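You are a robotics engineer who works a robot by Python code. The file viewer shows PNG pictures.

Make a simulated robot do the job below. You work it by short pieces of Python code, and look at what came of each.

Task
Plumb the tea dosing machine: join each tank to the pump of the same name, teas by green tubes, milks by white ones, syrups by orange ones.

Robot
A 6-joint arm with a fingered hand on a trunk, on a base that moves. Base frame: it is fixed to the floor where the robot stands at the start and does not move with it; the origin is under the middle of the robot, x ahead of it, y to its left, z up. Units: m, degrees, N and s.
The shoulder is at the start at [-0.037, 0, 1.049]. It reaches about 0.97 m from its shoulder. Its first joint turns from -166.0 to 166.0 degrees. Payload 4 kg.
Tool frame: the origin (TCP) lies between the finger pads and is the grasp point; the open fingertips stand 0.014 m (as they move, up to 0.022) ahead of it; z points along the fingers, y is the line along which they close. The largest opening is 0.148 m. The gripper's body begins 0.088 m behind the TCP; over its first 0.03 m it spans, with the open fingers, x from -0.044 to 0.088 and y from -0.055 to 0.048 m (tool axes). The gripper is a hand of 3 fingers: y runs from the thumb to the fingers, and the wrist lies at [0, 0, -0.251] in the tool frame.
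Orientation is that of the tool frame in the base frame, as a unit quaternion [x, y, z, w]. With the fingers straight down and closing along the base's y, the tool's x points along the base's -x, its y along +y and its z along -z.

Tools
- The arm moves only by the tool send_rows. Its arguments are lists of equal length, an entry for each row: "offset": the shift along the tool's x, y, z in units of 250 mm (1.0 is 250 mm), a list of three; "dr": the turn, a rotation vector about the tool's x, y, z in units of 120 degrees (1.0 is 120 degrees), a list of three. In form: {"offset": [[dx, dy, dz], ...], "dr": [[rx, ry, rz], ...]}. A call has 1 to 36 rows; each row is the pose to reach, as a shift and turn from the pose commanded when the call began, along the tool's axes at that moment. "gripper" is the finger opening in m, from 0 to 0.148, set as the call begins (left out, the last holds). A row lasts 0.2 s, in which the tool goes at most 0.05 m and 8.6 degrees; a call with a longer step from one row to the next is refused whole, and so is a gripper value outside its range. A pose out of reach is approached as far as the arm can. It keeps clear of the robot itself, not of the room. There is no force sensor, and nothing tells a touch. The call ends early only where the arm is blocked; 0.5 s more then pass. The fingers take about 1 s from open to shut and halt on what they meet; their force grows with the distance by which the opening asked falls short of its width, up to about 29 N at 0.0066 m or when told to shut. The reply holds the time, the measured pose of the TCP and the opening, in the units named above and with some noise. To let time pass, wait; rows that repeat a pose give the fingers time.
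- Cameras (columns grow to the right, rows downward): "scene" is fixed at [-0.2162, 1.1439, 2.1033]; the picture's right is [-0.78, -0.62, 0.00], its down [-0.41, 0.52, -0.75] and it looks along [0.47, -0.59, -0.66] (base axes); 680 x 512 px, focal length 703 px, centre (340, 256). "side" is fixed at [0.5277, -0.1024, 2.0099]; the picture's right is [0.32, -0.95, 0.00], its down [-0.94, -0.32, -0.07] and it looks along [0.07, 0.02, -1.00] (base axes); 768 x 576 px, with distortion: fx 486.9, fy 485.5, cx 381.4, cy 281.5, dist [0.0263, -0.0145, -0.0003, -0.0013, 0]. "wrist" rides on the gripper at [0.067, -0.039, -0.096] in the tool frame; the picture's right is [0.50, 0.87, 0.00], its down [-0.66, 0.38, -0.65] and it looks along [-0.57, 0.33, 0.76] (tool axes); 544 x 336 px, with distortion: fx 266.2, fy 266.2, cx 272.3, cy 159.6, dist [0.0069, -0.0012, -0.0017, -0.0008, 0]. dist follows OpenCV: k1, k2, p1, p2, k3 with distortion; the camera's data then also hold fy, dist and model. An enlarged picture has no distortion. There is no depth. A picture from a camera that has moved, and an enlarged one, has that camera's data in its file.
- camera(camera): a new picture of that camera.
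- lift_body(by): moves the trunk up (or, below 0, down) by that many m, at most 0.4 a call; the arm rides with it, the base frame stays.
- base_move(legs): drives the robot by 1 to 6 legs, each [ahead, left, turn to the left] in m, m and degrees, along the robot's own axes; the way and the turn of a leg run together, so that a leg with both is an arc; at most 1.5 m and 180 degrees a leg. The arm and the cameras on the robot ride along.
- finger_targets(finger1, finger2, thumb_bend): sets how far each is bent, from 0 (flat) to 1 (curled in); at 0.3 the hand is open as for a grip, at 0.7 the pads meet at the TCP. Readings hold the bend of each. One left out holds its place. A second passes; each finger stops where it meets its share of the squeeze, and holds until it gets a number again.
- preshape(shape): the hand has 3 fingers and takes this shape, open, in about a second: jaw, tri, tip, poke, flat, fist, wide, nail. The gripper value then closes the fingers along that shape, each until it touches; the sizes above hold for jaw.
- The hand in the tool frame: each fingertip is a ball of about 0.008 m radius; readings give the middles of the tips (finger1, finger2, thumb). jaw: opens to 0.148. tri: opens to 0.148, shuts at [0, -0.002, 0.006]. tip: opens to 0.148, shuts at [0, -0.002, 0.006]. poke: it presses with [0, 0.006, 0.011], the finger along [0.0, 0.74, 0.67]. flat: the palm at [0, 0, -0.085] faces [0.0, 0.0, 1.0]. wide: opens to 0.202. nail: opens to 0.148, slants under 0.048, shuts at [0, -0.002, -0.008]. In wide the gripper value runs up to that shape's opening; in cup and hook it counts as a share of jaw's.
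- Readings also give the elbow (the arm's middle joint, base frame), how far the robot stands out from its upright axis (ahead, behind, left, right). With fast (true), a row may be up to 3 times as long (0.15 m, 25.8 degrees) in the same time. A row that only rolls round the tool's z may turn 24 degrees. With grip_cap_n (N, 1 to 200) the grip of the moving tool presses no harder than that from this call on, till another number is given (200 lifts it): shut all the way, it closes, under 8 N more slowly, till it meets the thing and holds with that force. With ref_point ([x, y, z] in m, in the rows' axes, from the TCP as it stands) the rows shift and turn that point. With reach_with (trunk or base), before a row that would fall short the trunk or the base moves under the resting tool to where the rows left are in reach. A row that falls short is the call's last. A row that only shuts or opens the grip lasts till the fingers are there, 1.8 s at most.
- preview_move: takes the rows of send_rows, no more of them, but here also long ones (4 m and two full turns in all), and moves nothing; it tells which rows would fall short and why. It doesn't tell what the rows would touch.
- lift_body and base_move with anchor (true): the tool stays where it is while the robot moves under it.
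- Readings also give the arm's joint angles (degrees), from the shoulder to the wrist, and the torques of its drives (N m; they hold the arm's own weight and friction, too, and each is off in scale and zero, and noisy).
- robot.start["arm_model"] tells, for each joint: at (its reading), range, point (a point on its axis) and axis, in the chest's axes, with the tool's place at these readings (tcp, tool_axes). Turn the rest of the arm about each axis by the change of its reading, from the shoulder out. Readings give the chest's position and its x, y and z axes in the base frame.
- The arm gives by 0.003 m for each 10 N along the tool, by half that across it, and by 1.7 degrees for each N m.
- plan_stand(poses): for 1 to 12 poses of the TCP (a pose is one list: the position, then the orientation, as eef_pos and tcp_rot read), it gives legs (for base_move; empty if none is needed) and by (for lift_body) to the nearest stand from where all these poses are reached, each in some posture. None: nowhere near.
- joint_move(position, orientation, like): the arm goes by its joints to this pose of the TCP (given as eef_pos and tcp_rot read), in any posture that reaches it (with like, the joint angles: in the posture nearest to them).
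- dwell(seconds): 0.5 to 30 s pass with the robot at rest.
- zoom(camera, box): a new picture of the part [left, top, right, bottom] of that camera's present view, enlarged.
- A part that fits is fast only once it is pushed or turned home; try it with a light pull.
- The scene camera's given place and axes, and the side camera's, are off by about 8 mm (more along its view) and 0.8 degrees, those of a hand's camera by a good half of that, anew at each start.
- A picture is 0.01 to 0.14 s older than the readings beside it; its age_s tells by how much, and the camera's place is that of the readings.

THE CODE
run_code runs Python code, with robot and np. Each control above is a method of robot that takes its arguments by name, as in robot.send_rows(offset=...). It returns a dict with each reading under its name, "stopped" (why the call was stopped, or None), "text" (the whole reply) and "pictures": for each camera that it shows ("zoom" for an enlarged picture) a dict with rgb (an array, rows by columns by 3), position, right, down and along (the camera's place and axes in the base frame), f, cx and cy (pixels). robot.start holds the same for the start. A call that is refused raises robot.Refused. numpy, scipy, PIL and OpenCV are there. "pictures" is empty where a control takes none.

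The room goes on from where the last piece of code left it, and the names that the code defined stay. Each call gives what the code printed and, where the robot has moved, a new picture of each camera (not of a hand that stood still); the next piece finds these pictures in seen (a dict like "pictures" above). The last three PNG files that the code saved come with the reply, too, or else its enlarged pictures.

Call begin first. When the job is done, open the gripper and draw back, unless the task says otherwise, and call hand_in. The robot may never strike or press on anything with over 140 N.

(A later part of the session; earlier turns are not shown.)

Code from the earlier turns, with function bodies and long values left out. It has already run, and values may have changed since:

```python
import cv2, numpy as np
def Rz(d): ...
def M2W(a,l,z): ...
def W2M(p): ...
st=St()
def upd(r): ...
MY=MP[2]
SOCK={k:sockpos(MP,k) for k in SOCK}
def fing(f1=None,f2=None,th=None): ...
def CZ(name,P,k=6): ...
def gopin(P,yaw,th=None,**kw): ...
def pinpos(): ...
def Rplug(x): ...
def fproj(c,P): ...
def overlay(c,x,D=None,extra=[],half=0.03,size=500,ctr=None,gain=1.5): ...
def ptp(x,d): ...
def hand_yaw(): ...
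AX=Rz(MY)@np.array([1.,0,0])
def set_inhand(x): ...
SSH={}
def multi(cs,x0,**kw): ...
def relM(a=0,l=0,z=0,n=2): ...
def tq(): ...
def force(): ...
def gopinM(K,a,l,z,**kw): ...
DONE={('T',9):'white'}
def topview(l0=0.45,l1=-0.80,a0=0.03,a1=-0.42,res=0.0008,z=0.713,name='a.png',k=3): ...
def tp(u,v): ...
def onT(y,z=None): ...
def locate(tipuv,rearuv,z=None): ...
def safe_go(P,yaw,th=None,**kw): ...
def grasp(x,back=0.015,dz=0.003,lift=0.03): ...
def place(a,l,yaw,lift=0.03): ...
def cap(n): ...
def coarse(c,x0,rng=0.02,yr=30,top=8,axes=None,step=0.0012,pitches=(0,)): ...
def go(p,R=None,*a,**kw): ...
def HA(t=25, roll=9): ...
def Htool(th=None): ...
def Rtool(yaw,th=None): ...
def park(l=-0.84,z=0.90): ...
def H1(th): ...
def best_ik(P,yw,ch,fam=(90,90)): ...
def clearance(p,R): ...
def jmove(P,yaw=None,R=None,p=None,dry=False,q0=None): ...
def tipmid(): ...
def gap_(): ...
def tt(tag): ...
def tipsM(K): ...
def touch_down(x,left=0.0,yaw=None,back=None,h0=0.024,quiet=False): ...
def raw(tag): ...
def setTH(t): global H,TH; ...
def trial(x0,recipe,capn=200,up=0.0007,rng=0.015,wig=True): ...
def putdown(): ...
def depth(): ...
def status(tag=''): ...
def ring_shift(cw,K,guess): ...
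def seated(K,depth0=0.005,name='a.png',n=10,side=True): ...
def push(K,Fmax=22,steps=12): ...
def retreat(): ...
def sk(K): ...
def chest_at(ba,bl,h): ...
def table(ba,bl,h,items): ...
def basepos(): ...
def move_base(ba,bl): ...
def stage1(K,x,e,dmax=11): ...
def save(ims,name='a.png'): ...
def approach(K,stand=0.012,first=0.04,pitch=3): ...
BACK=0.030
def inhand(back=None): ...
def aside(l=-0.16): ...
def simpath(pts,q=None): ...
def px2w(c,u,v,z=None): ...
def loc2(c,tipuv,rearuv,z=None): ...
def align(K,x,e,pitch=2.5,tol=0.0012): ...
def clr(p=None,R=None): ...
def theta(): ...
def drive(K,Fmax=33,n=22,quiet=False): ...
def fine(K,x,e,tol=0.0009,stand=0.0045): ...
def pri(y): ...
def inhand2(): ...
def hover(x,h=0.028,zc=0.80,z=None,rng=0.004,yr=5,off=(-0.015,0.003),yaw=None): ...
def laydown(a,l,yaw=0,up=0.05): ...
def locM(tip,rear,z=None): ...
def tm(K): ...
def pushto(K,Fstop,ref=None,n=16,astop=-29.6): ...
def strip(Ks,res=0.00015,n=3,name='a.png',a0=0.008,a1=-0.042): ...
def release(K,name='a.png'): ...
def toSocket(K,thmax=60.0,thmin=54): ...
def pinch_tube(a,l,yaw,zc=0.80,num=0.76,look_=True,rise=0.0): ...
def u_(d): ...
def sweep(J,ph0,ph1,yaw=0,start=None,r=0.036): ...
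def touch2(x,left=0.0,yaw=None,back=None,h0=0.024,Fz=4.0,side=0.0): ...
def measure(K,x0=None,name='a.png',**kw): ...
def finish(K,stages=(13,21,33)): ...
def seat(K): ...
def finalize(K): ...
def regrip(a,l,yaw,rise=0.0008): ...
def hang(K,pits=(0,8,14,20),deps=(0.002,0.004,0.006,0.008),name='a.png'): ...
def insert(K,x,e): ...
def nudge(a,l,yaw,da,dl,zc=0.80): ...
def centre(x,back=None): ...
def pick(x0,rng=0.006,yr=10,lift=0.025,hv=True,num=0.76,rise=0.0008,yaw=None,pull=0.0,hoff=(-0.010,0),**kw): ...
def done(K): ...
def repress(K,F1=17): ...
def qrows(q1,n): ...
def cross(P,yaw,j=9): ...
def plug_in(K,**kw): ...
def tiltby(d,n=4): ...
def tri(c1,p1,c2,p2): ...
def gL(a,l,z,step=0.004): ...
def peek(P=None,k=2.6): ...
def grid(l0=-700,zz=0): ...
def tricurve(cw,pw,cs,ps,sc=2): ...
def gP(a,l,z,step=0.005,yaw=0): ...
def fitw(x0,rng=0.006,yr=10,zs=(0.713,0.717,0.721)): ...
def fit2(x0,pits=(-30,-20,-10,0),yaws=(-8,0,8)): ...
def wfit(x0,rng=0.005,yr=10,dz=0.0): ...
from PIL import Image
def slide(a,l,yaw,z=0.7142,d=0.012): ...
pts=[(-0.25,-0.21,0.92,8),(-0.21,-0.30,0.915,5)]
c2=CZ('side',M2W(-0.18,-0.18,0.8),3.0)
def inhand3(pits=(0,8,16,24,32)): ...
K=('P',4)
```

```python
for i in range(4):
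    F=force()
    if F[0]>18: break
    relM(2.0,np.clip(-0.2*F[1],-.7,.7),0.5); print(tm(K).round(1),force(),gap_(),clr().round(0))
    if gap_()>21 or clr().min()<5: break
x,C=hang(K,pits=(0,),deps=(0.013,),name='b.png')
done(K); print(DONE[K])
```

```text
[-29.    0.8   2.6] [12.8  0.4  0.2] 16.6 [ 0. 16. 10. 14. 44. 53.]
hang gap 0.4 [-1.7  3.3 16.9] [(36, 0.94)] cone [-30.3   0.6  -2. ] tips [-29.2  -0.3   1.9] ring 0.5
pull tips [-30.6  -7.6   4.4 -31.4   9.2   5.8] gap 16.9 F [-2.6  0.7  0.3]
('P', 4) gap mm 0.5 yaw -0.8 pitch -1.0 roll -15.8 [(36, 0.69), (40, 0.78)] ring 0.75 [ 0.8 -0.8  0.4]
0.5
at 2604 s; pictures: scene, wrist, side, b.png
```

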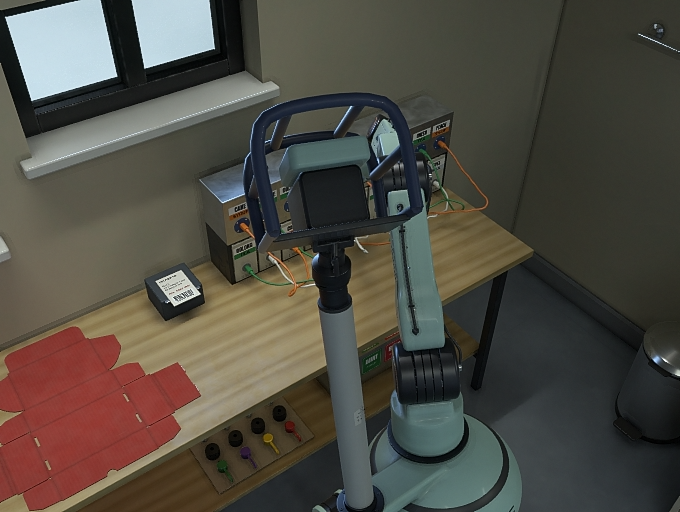

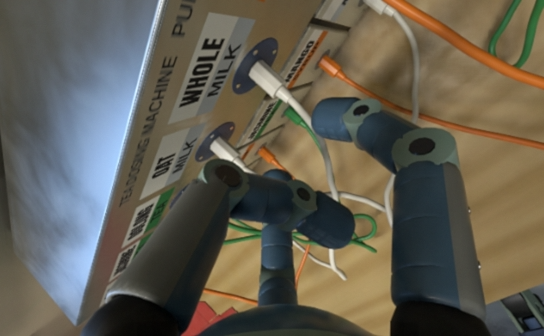

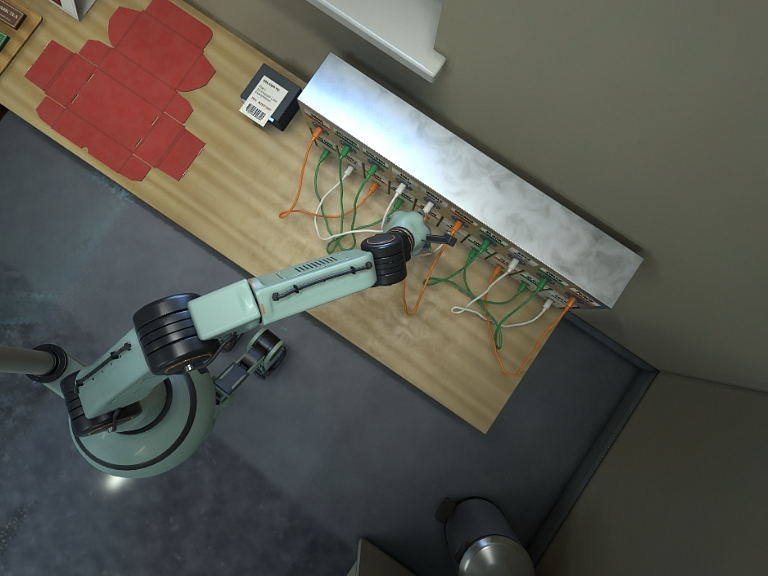

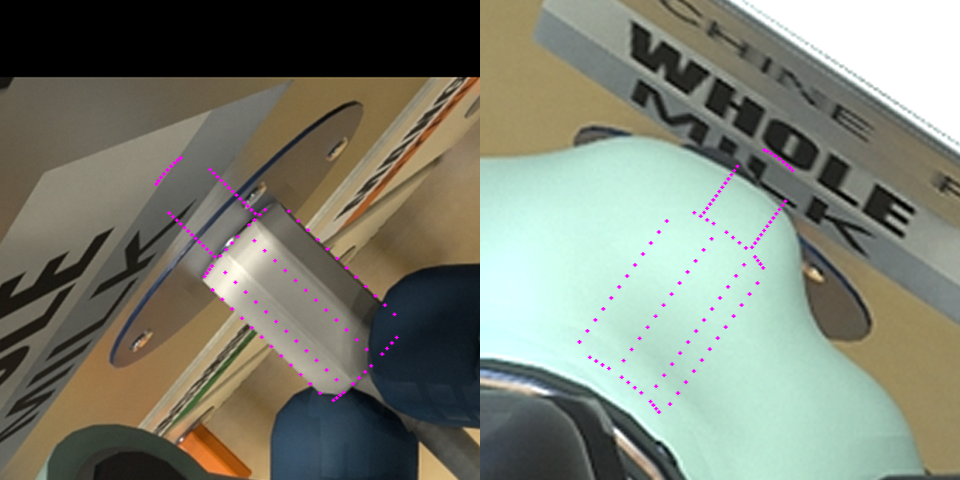

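```python
gopin(M2W(-0.20,-0.30,0.99),MY+5,step=0.02); gopin(M2W(-0.33,-0.10,0.99),MY+15,step=0.025); print(st.q)
def closeups(Ks,name,half=70,sc=1.9):
    ims=[]
    for K_ in Ks:
        P=SOCK[K_]-0.010*AX; c=CZ('side',P,6); c['position']=c['position']+SSH[K_]; u,v=fproj(c,P[None])[0]
        Mx=cv2.getRotationMatrix2D((float(u),float(v)),34,sc); Mx[:,2]+=np.array([half*sc-u,half*sc-v])
        im=cv2.warpAffine(c['rgb'],Mx,(int(2*half*sc),int(2*half*sc)),flags=cv2.INTER_CUBIC); cv2.putText(im,'%s%d'%K_,(4,255),0,0.7,(255,255,0),2); ims.append(im)
    rows=[np.hstack(ims[i:i+5]) for i in range(0,len(ims),5)]; Image.fromarray(np.vstack(rows)).save(name)
closeups([('P',i) for i in range(10)],'b.png'); closeups([('T',i) for i in range(10)],'c.png')
```

```text
[ 30.2 -13.5 134.4  51.5  35.8  97.3]
at 2608 s; pictures: scene, wrist, side, b.png, c.png
```

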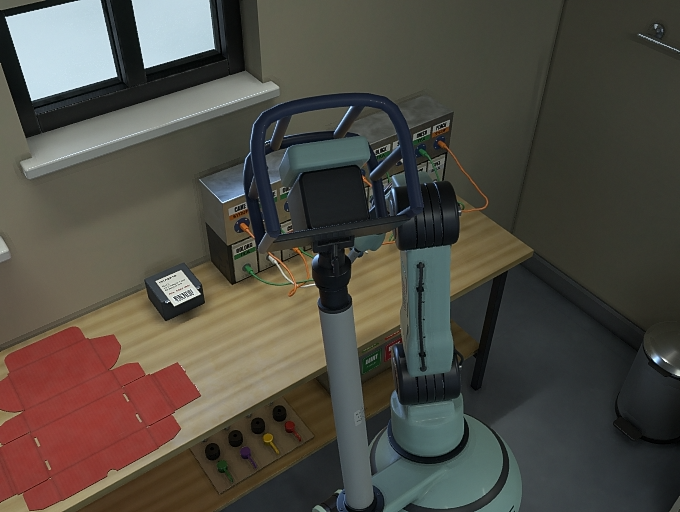

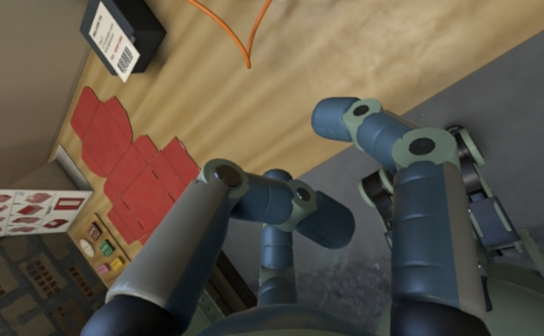

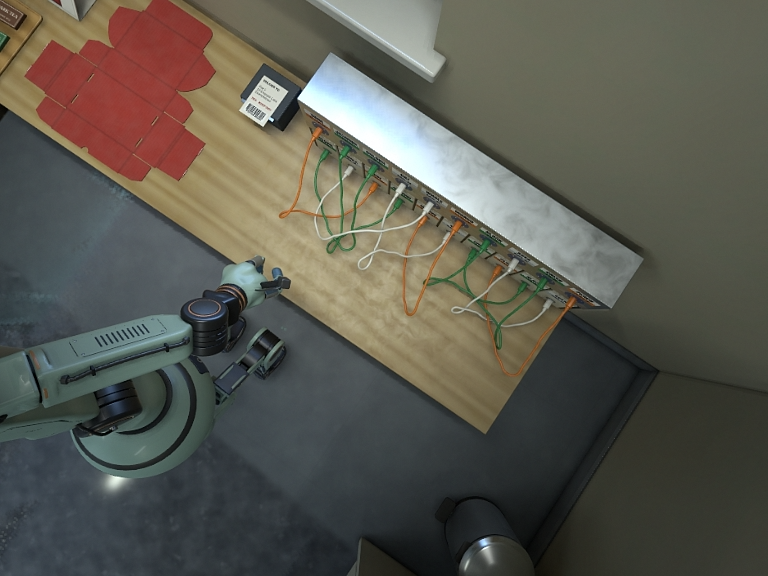

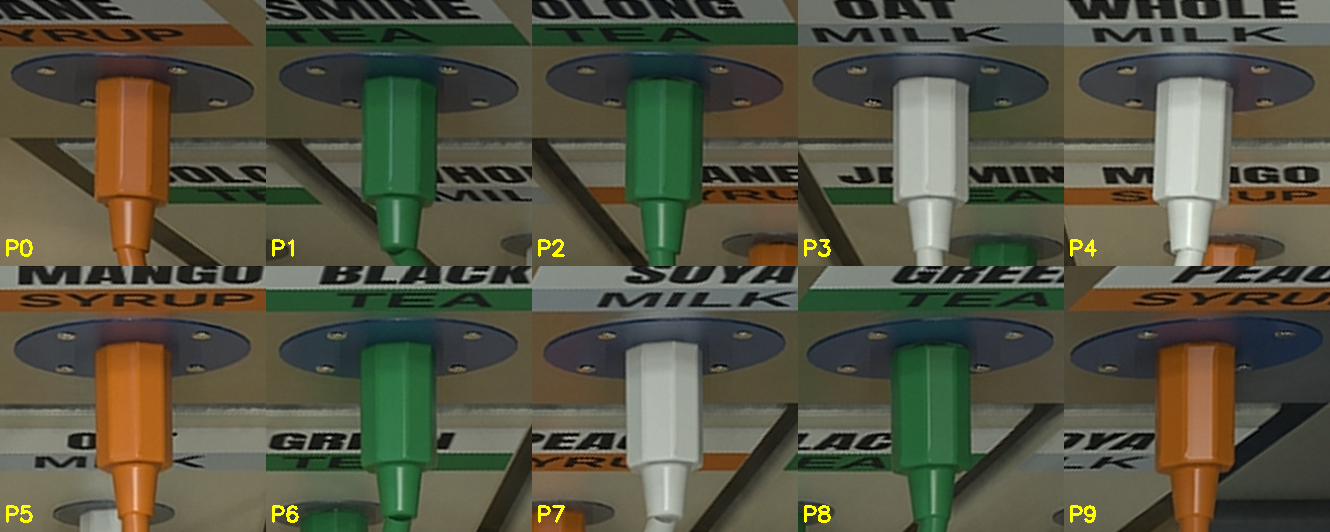

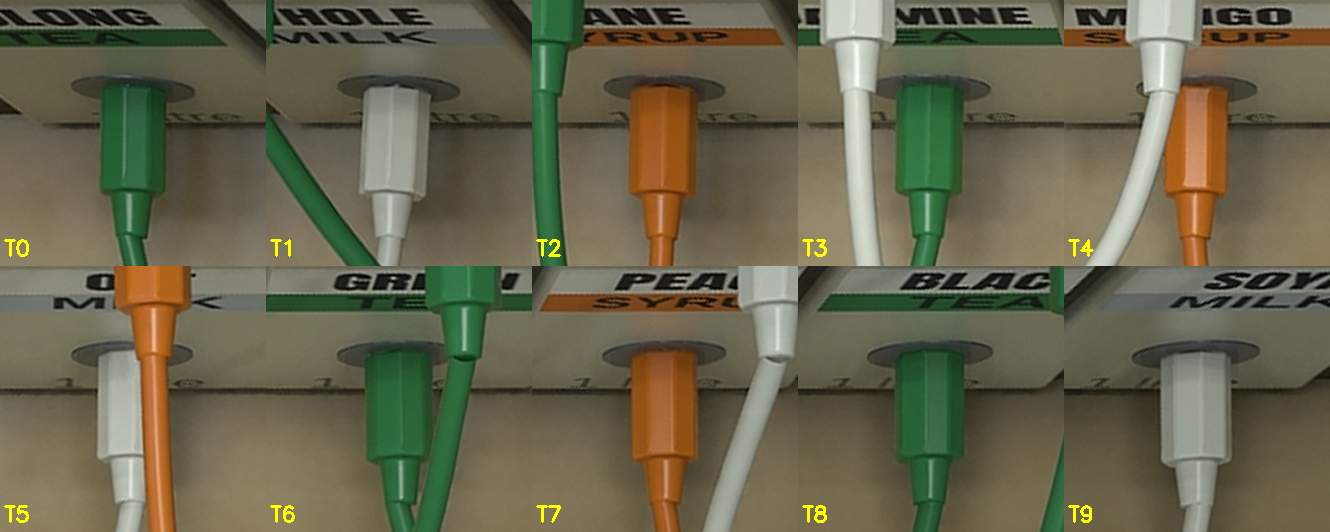

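```python
o=strip([('T',0),('T',1),('T',2),('T',3),('T',8),('T',9)],name='b.png')
o=strip([('P',0),('P',1),('P',2),('P',3),('P',4),('P',8)],name='c.png')
o=topview(0.12,-0.80,0.09,-0.32,0.00065)
```

```text
at 2608 s; pictures: b.png, c.png, a.png
```

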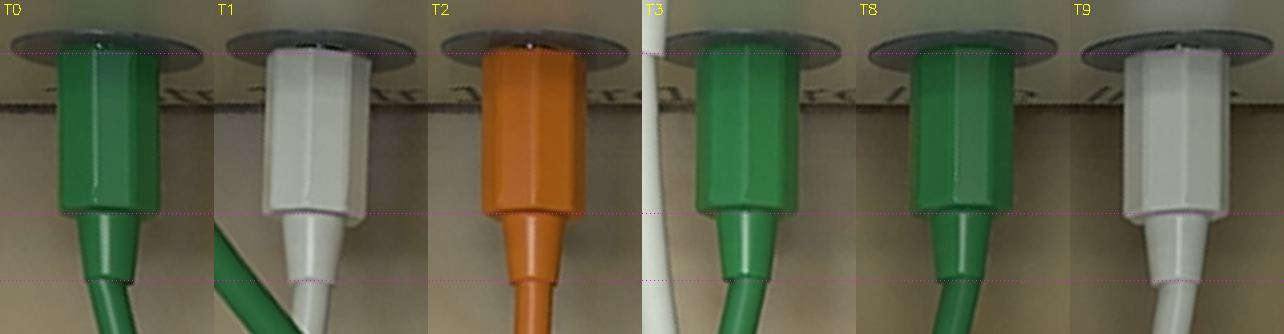

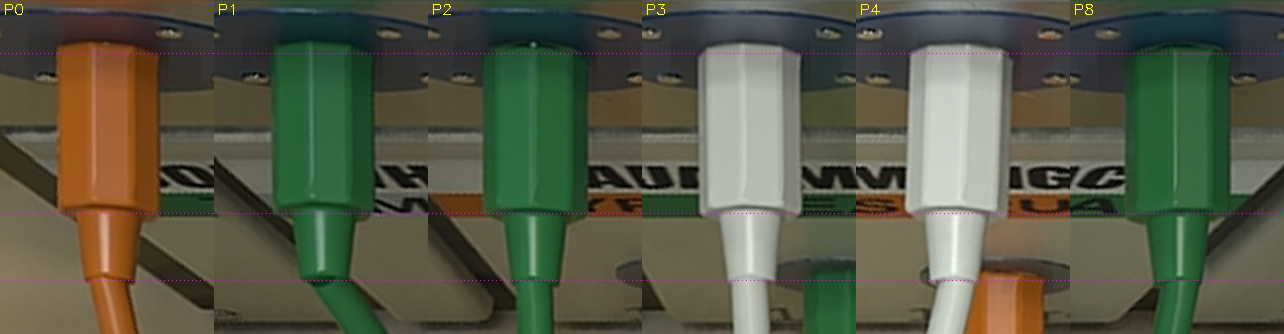

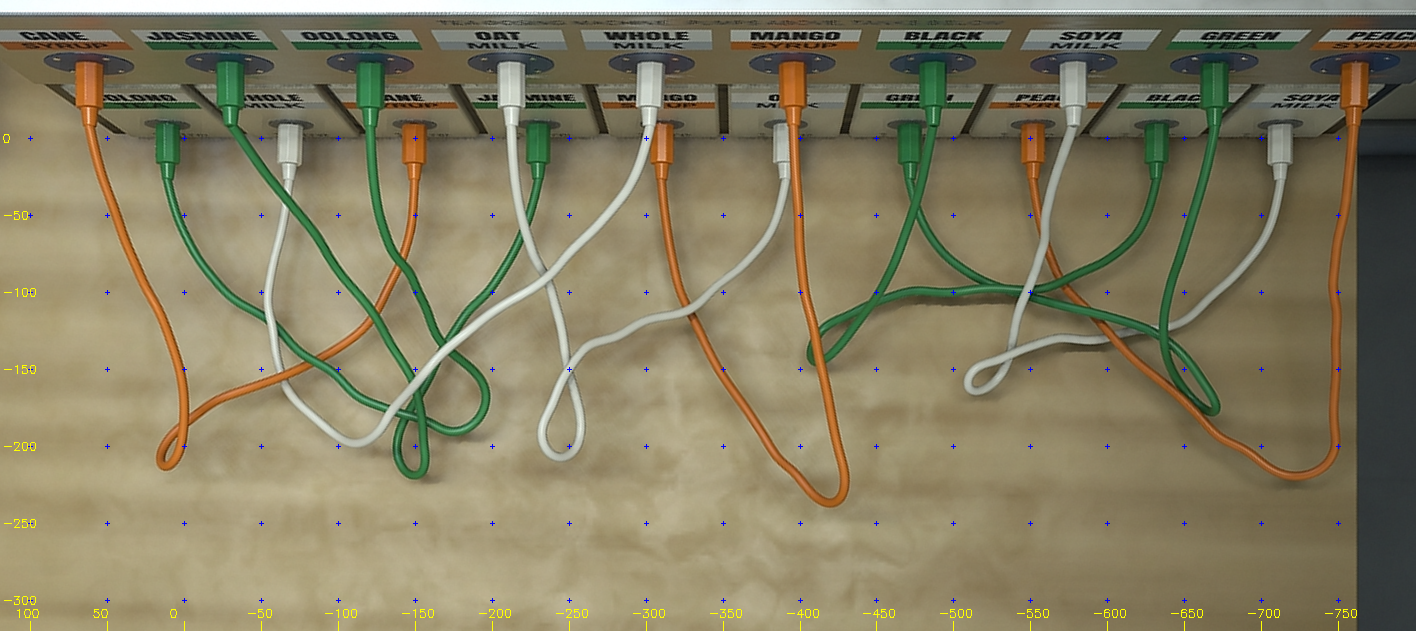

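```python
fing(0.3,0.3,0.3)
move_base(-0.78,-0.45) if False else None
(a_,l_),h_=basepos(); print(a_,l_,h_)
upd(robot.dwell(seconds=10))
s0=robot.start['pictures']['side']['rgb']; s1=robot.camera(camera='side')['pictures']['side']['rgb']
c0=robot.start['pictures']['scene']['rgb']; c1=robot.camera(camera='scene')['pictures']['scene']['rgb']
Image.fromarray(np.hstack([s0,s1])).save('b.png'); Image.fromarray(np.hstack([c0,c1])).save('c.png')
o=strip([('T',0),('T',1),('T',2),('T',9),('P',2),('P',4)],name='a.png')
```

```text
-0.6880397776255801 -0.0007266745135446989 -0.2639732630235496
at 2619 s; pictures: scene, wrist, side, b.png, c.png, a.png
```

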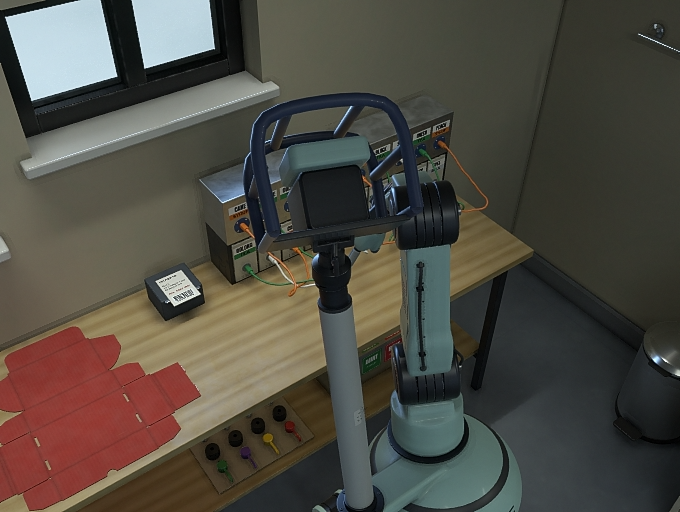

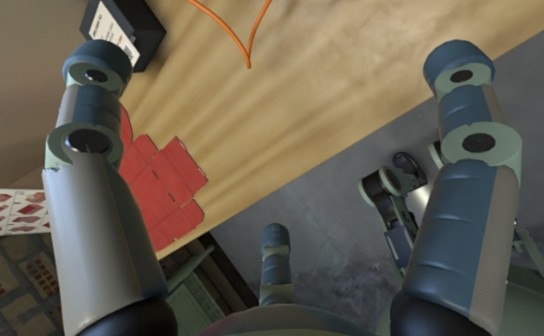

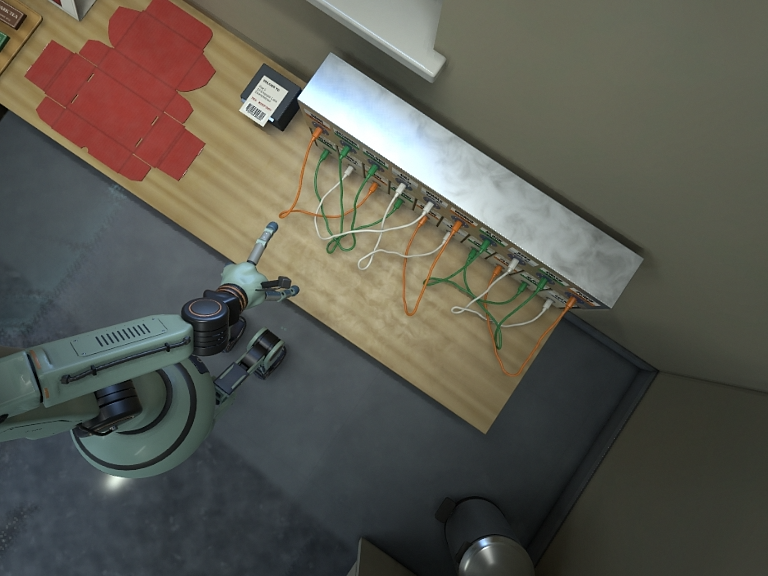

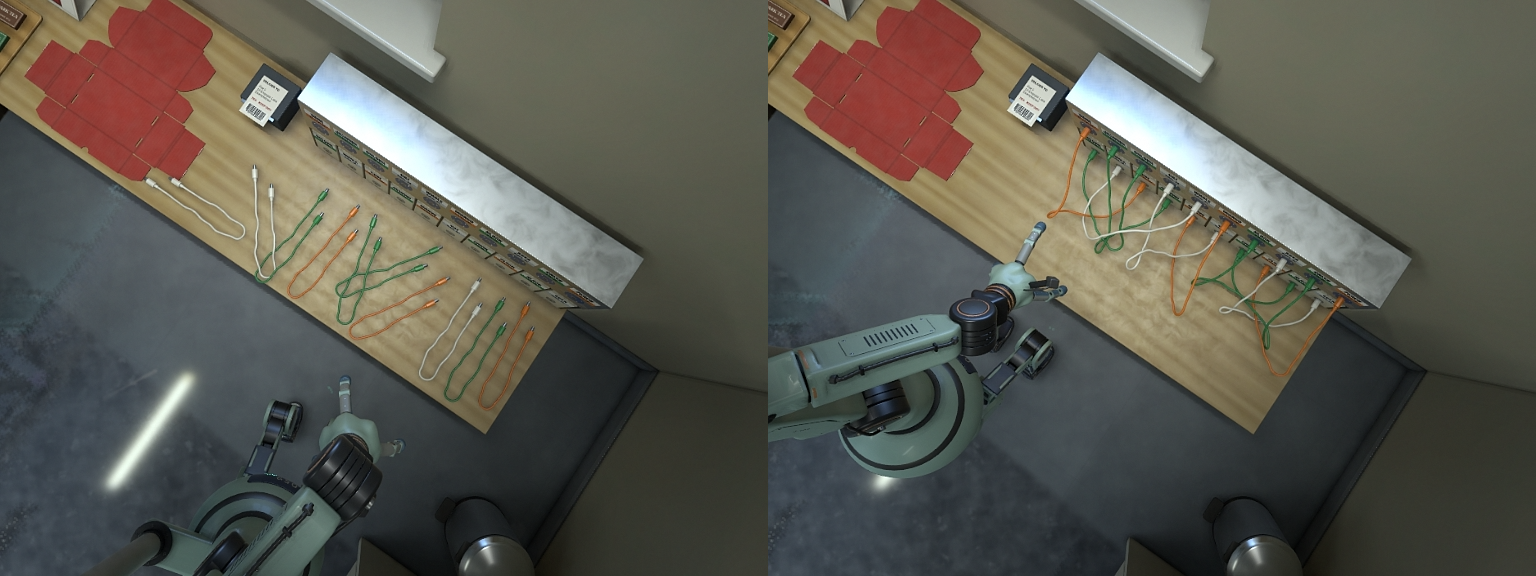

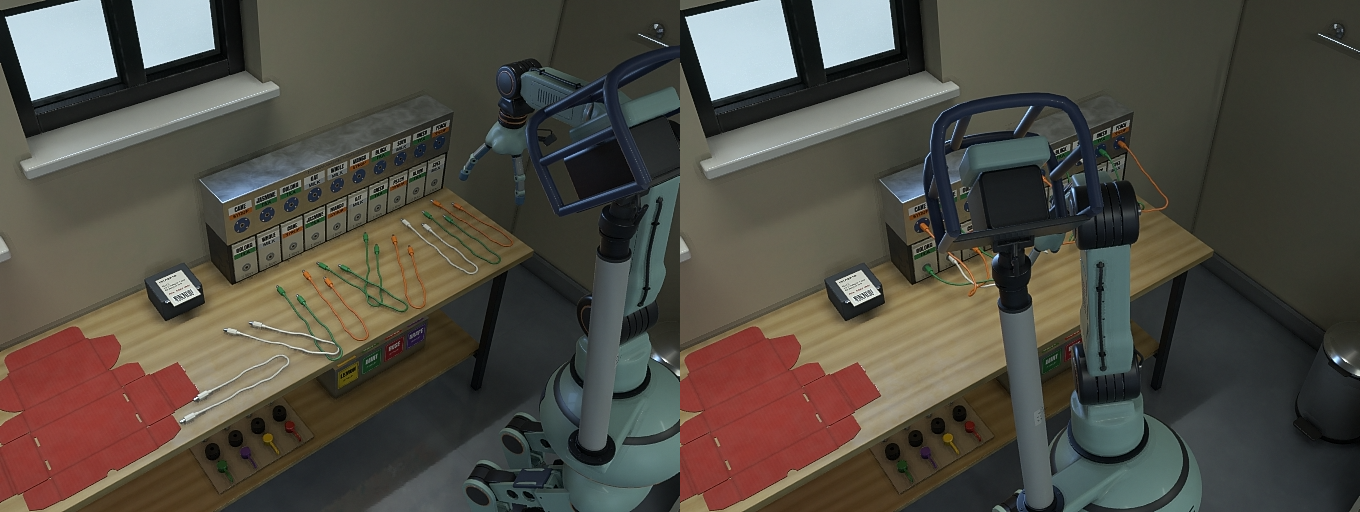

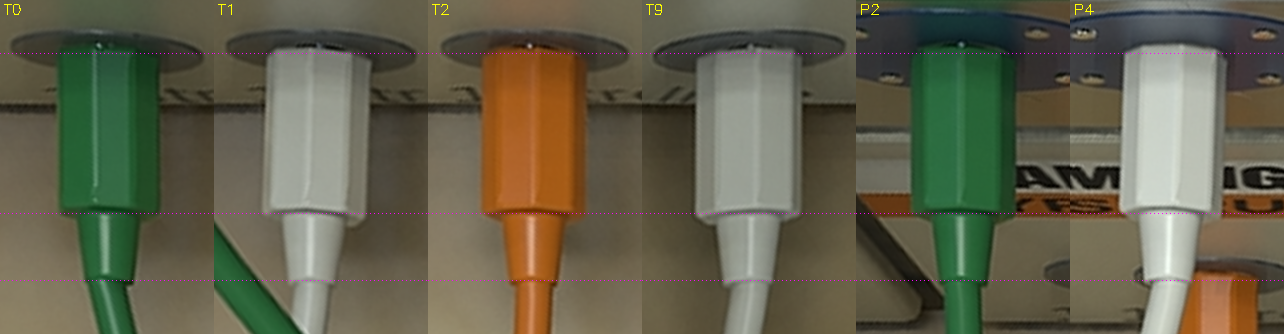

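```python
gopin(M2W(-0.33,-0.10,1.08),MY+15,step=0.025); print(W2M(pinpos()),st.q,st.r.get('stopped'))
```

```text
[-0.332  -0.1008  1.0802] [ 32.2 -20.2 124.3  39.1  49.3 112.6] None
at 2621 s; pictures: scene, wrist, side
```

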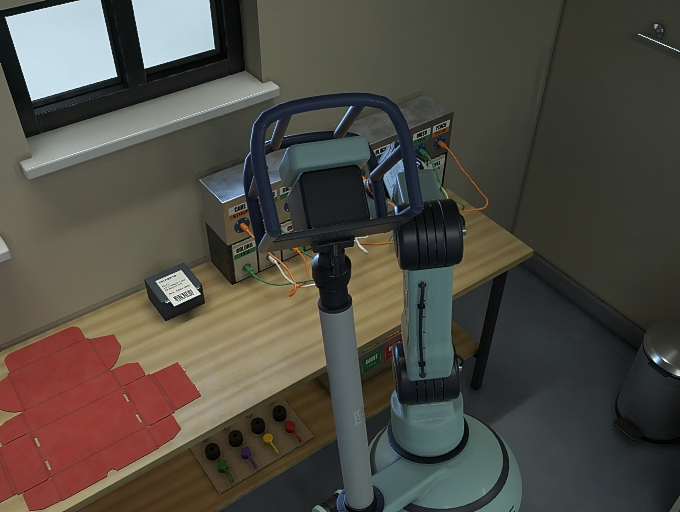

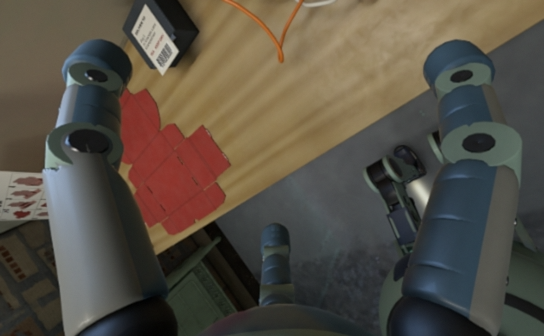

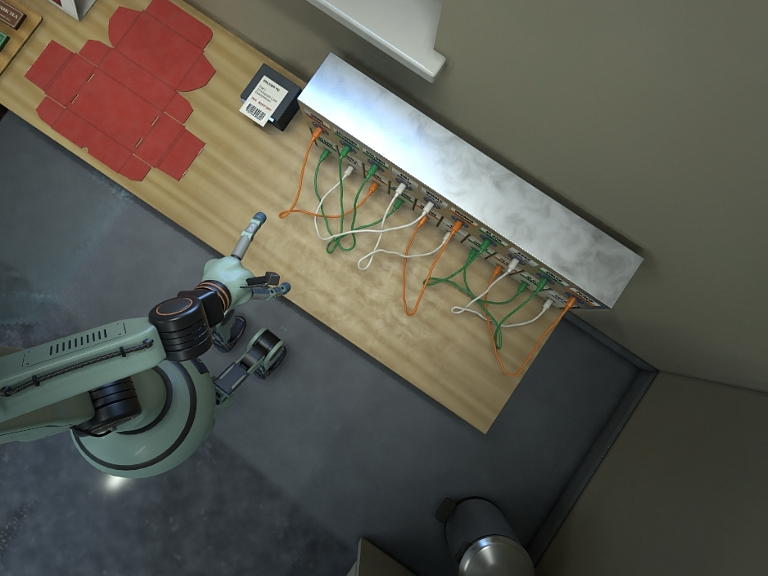

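Request:
hand_in()

```text
Handed in.
```

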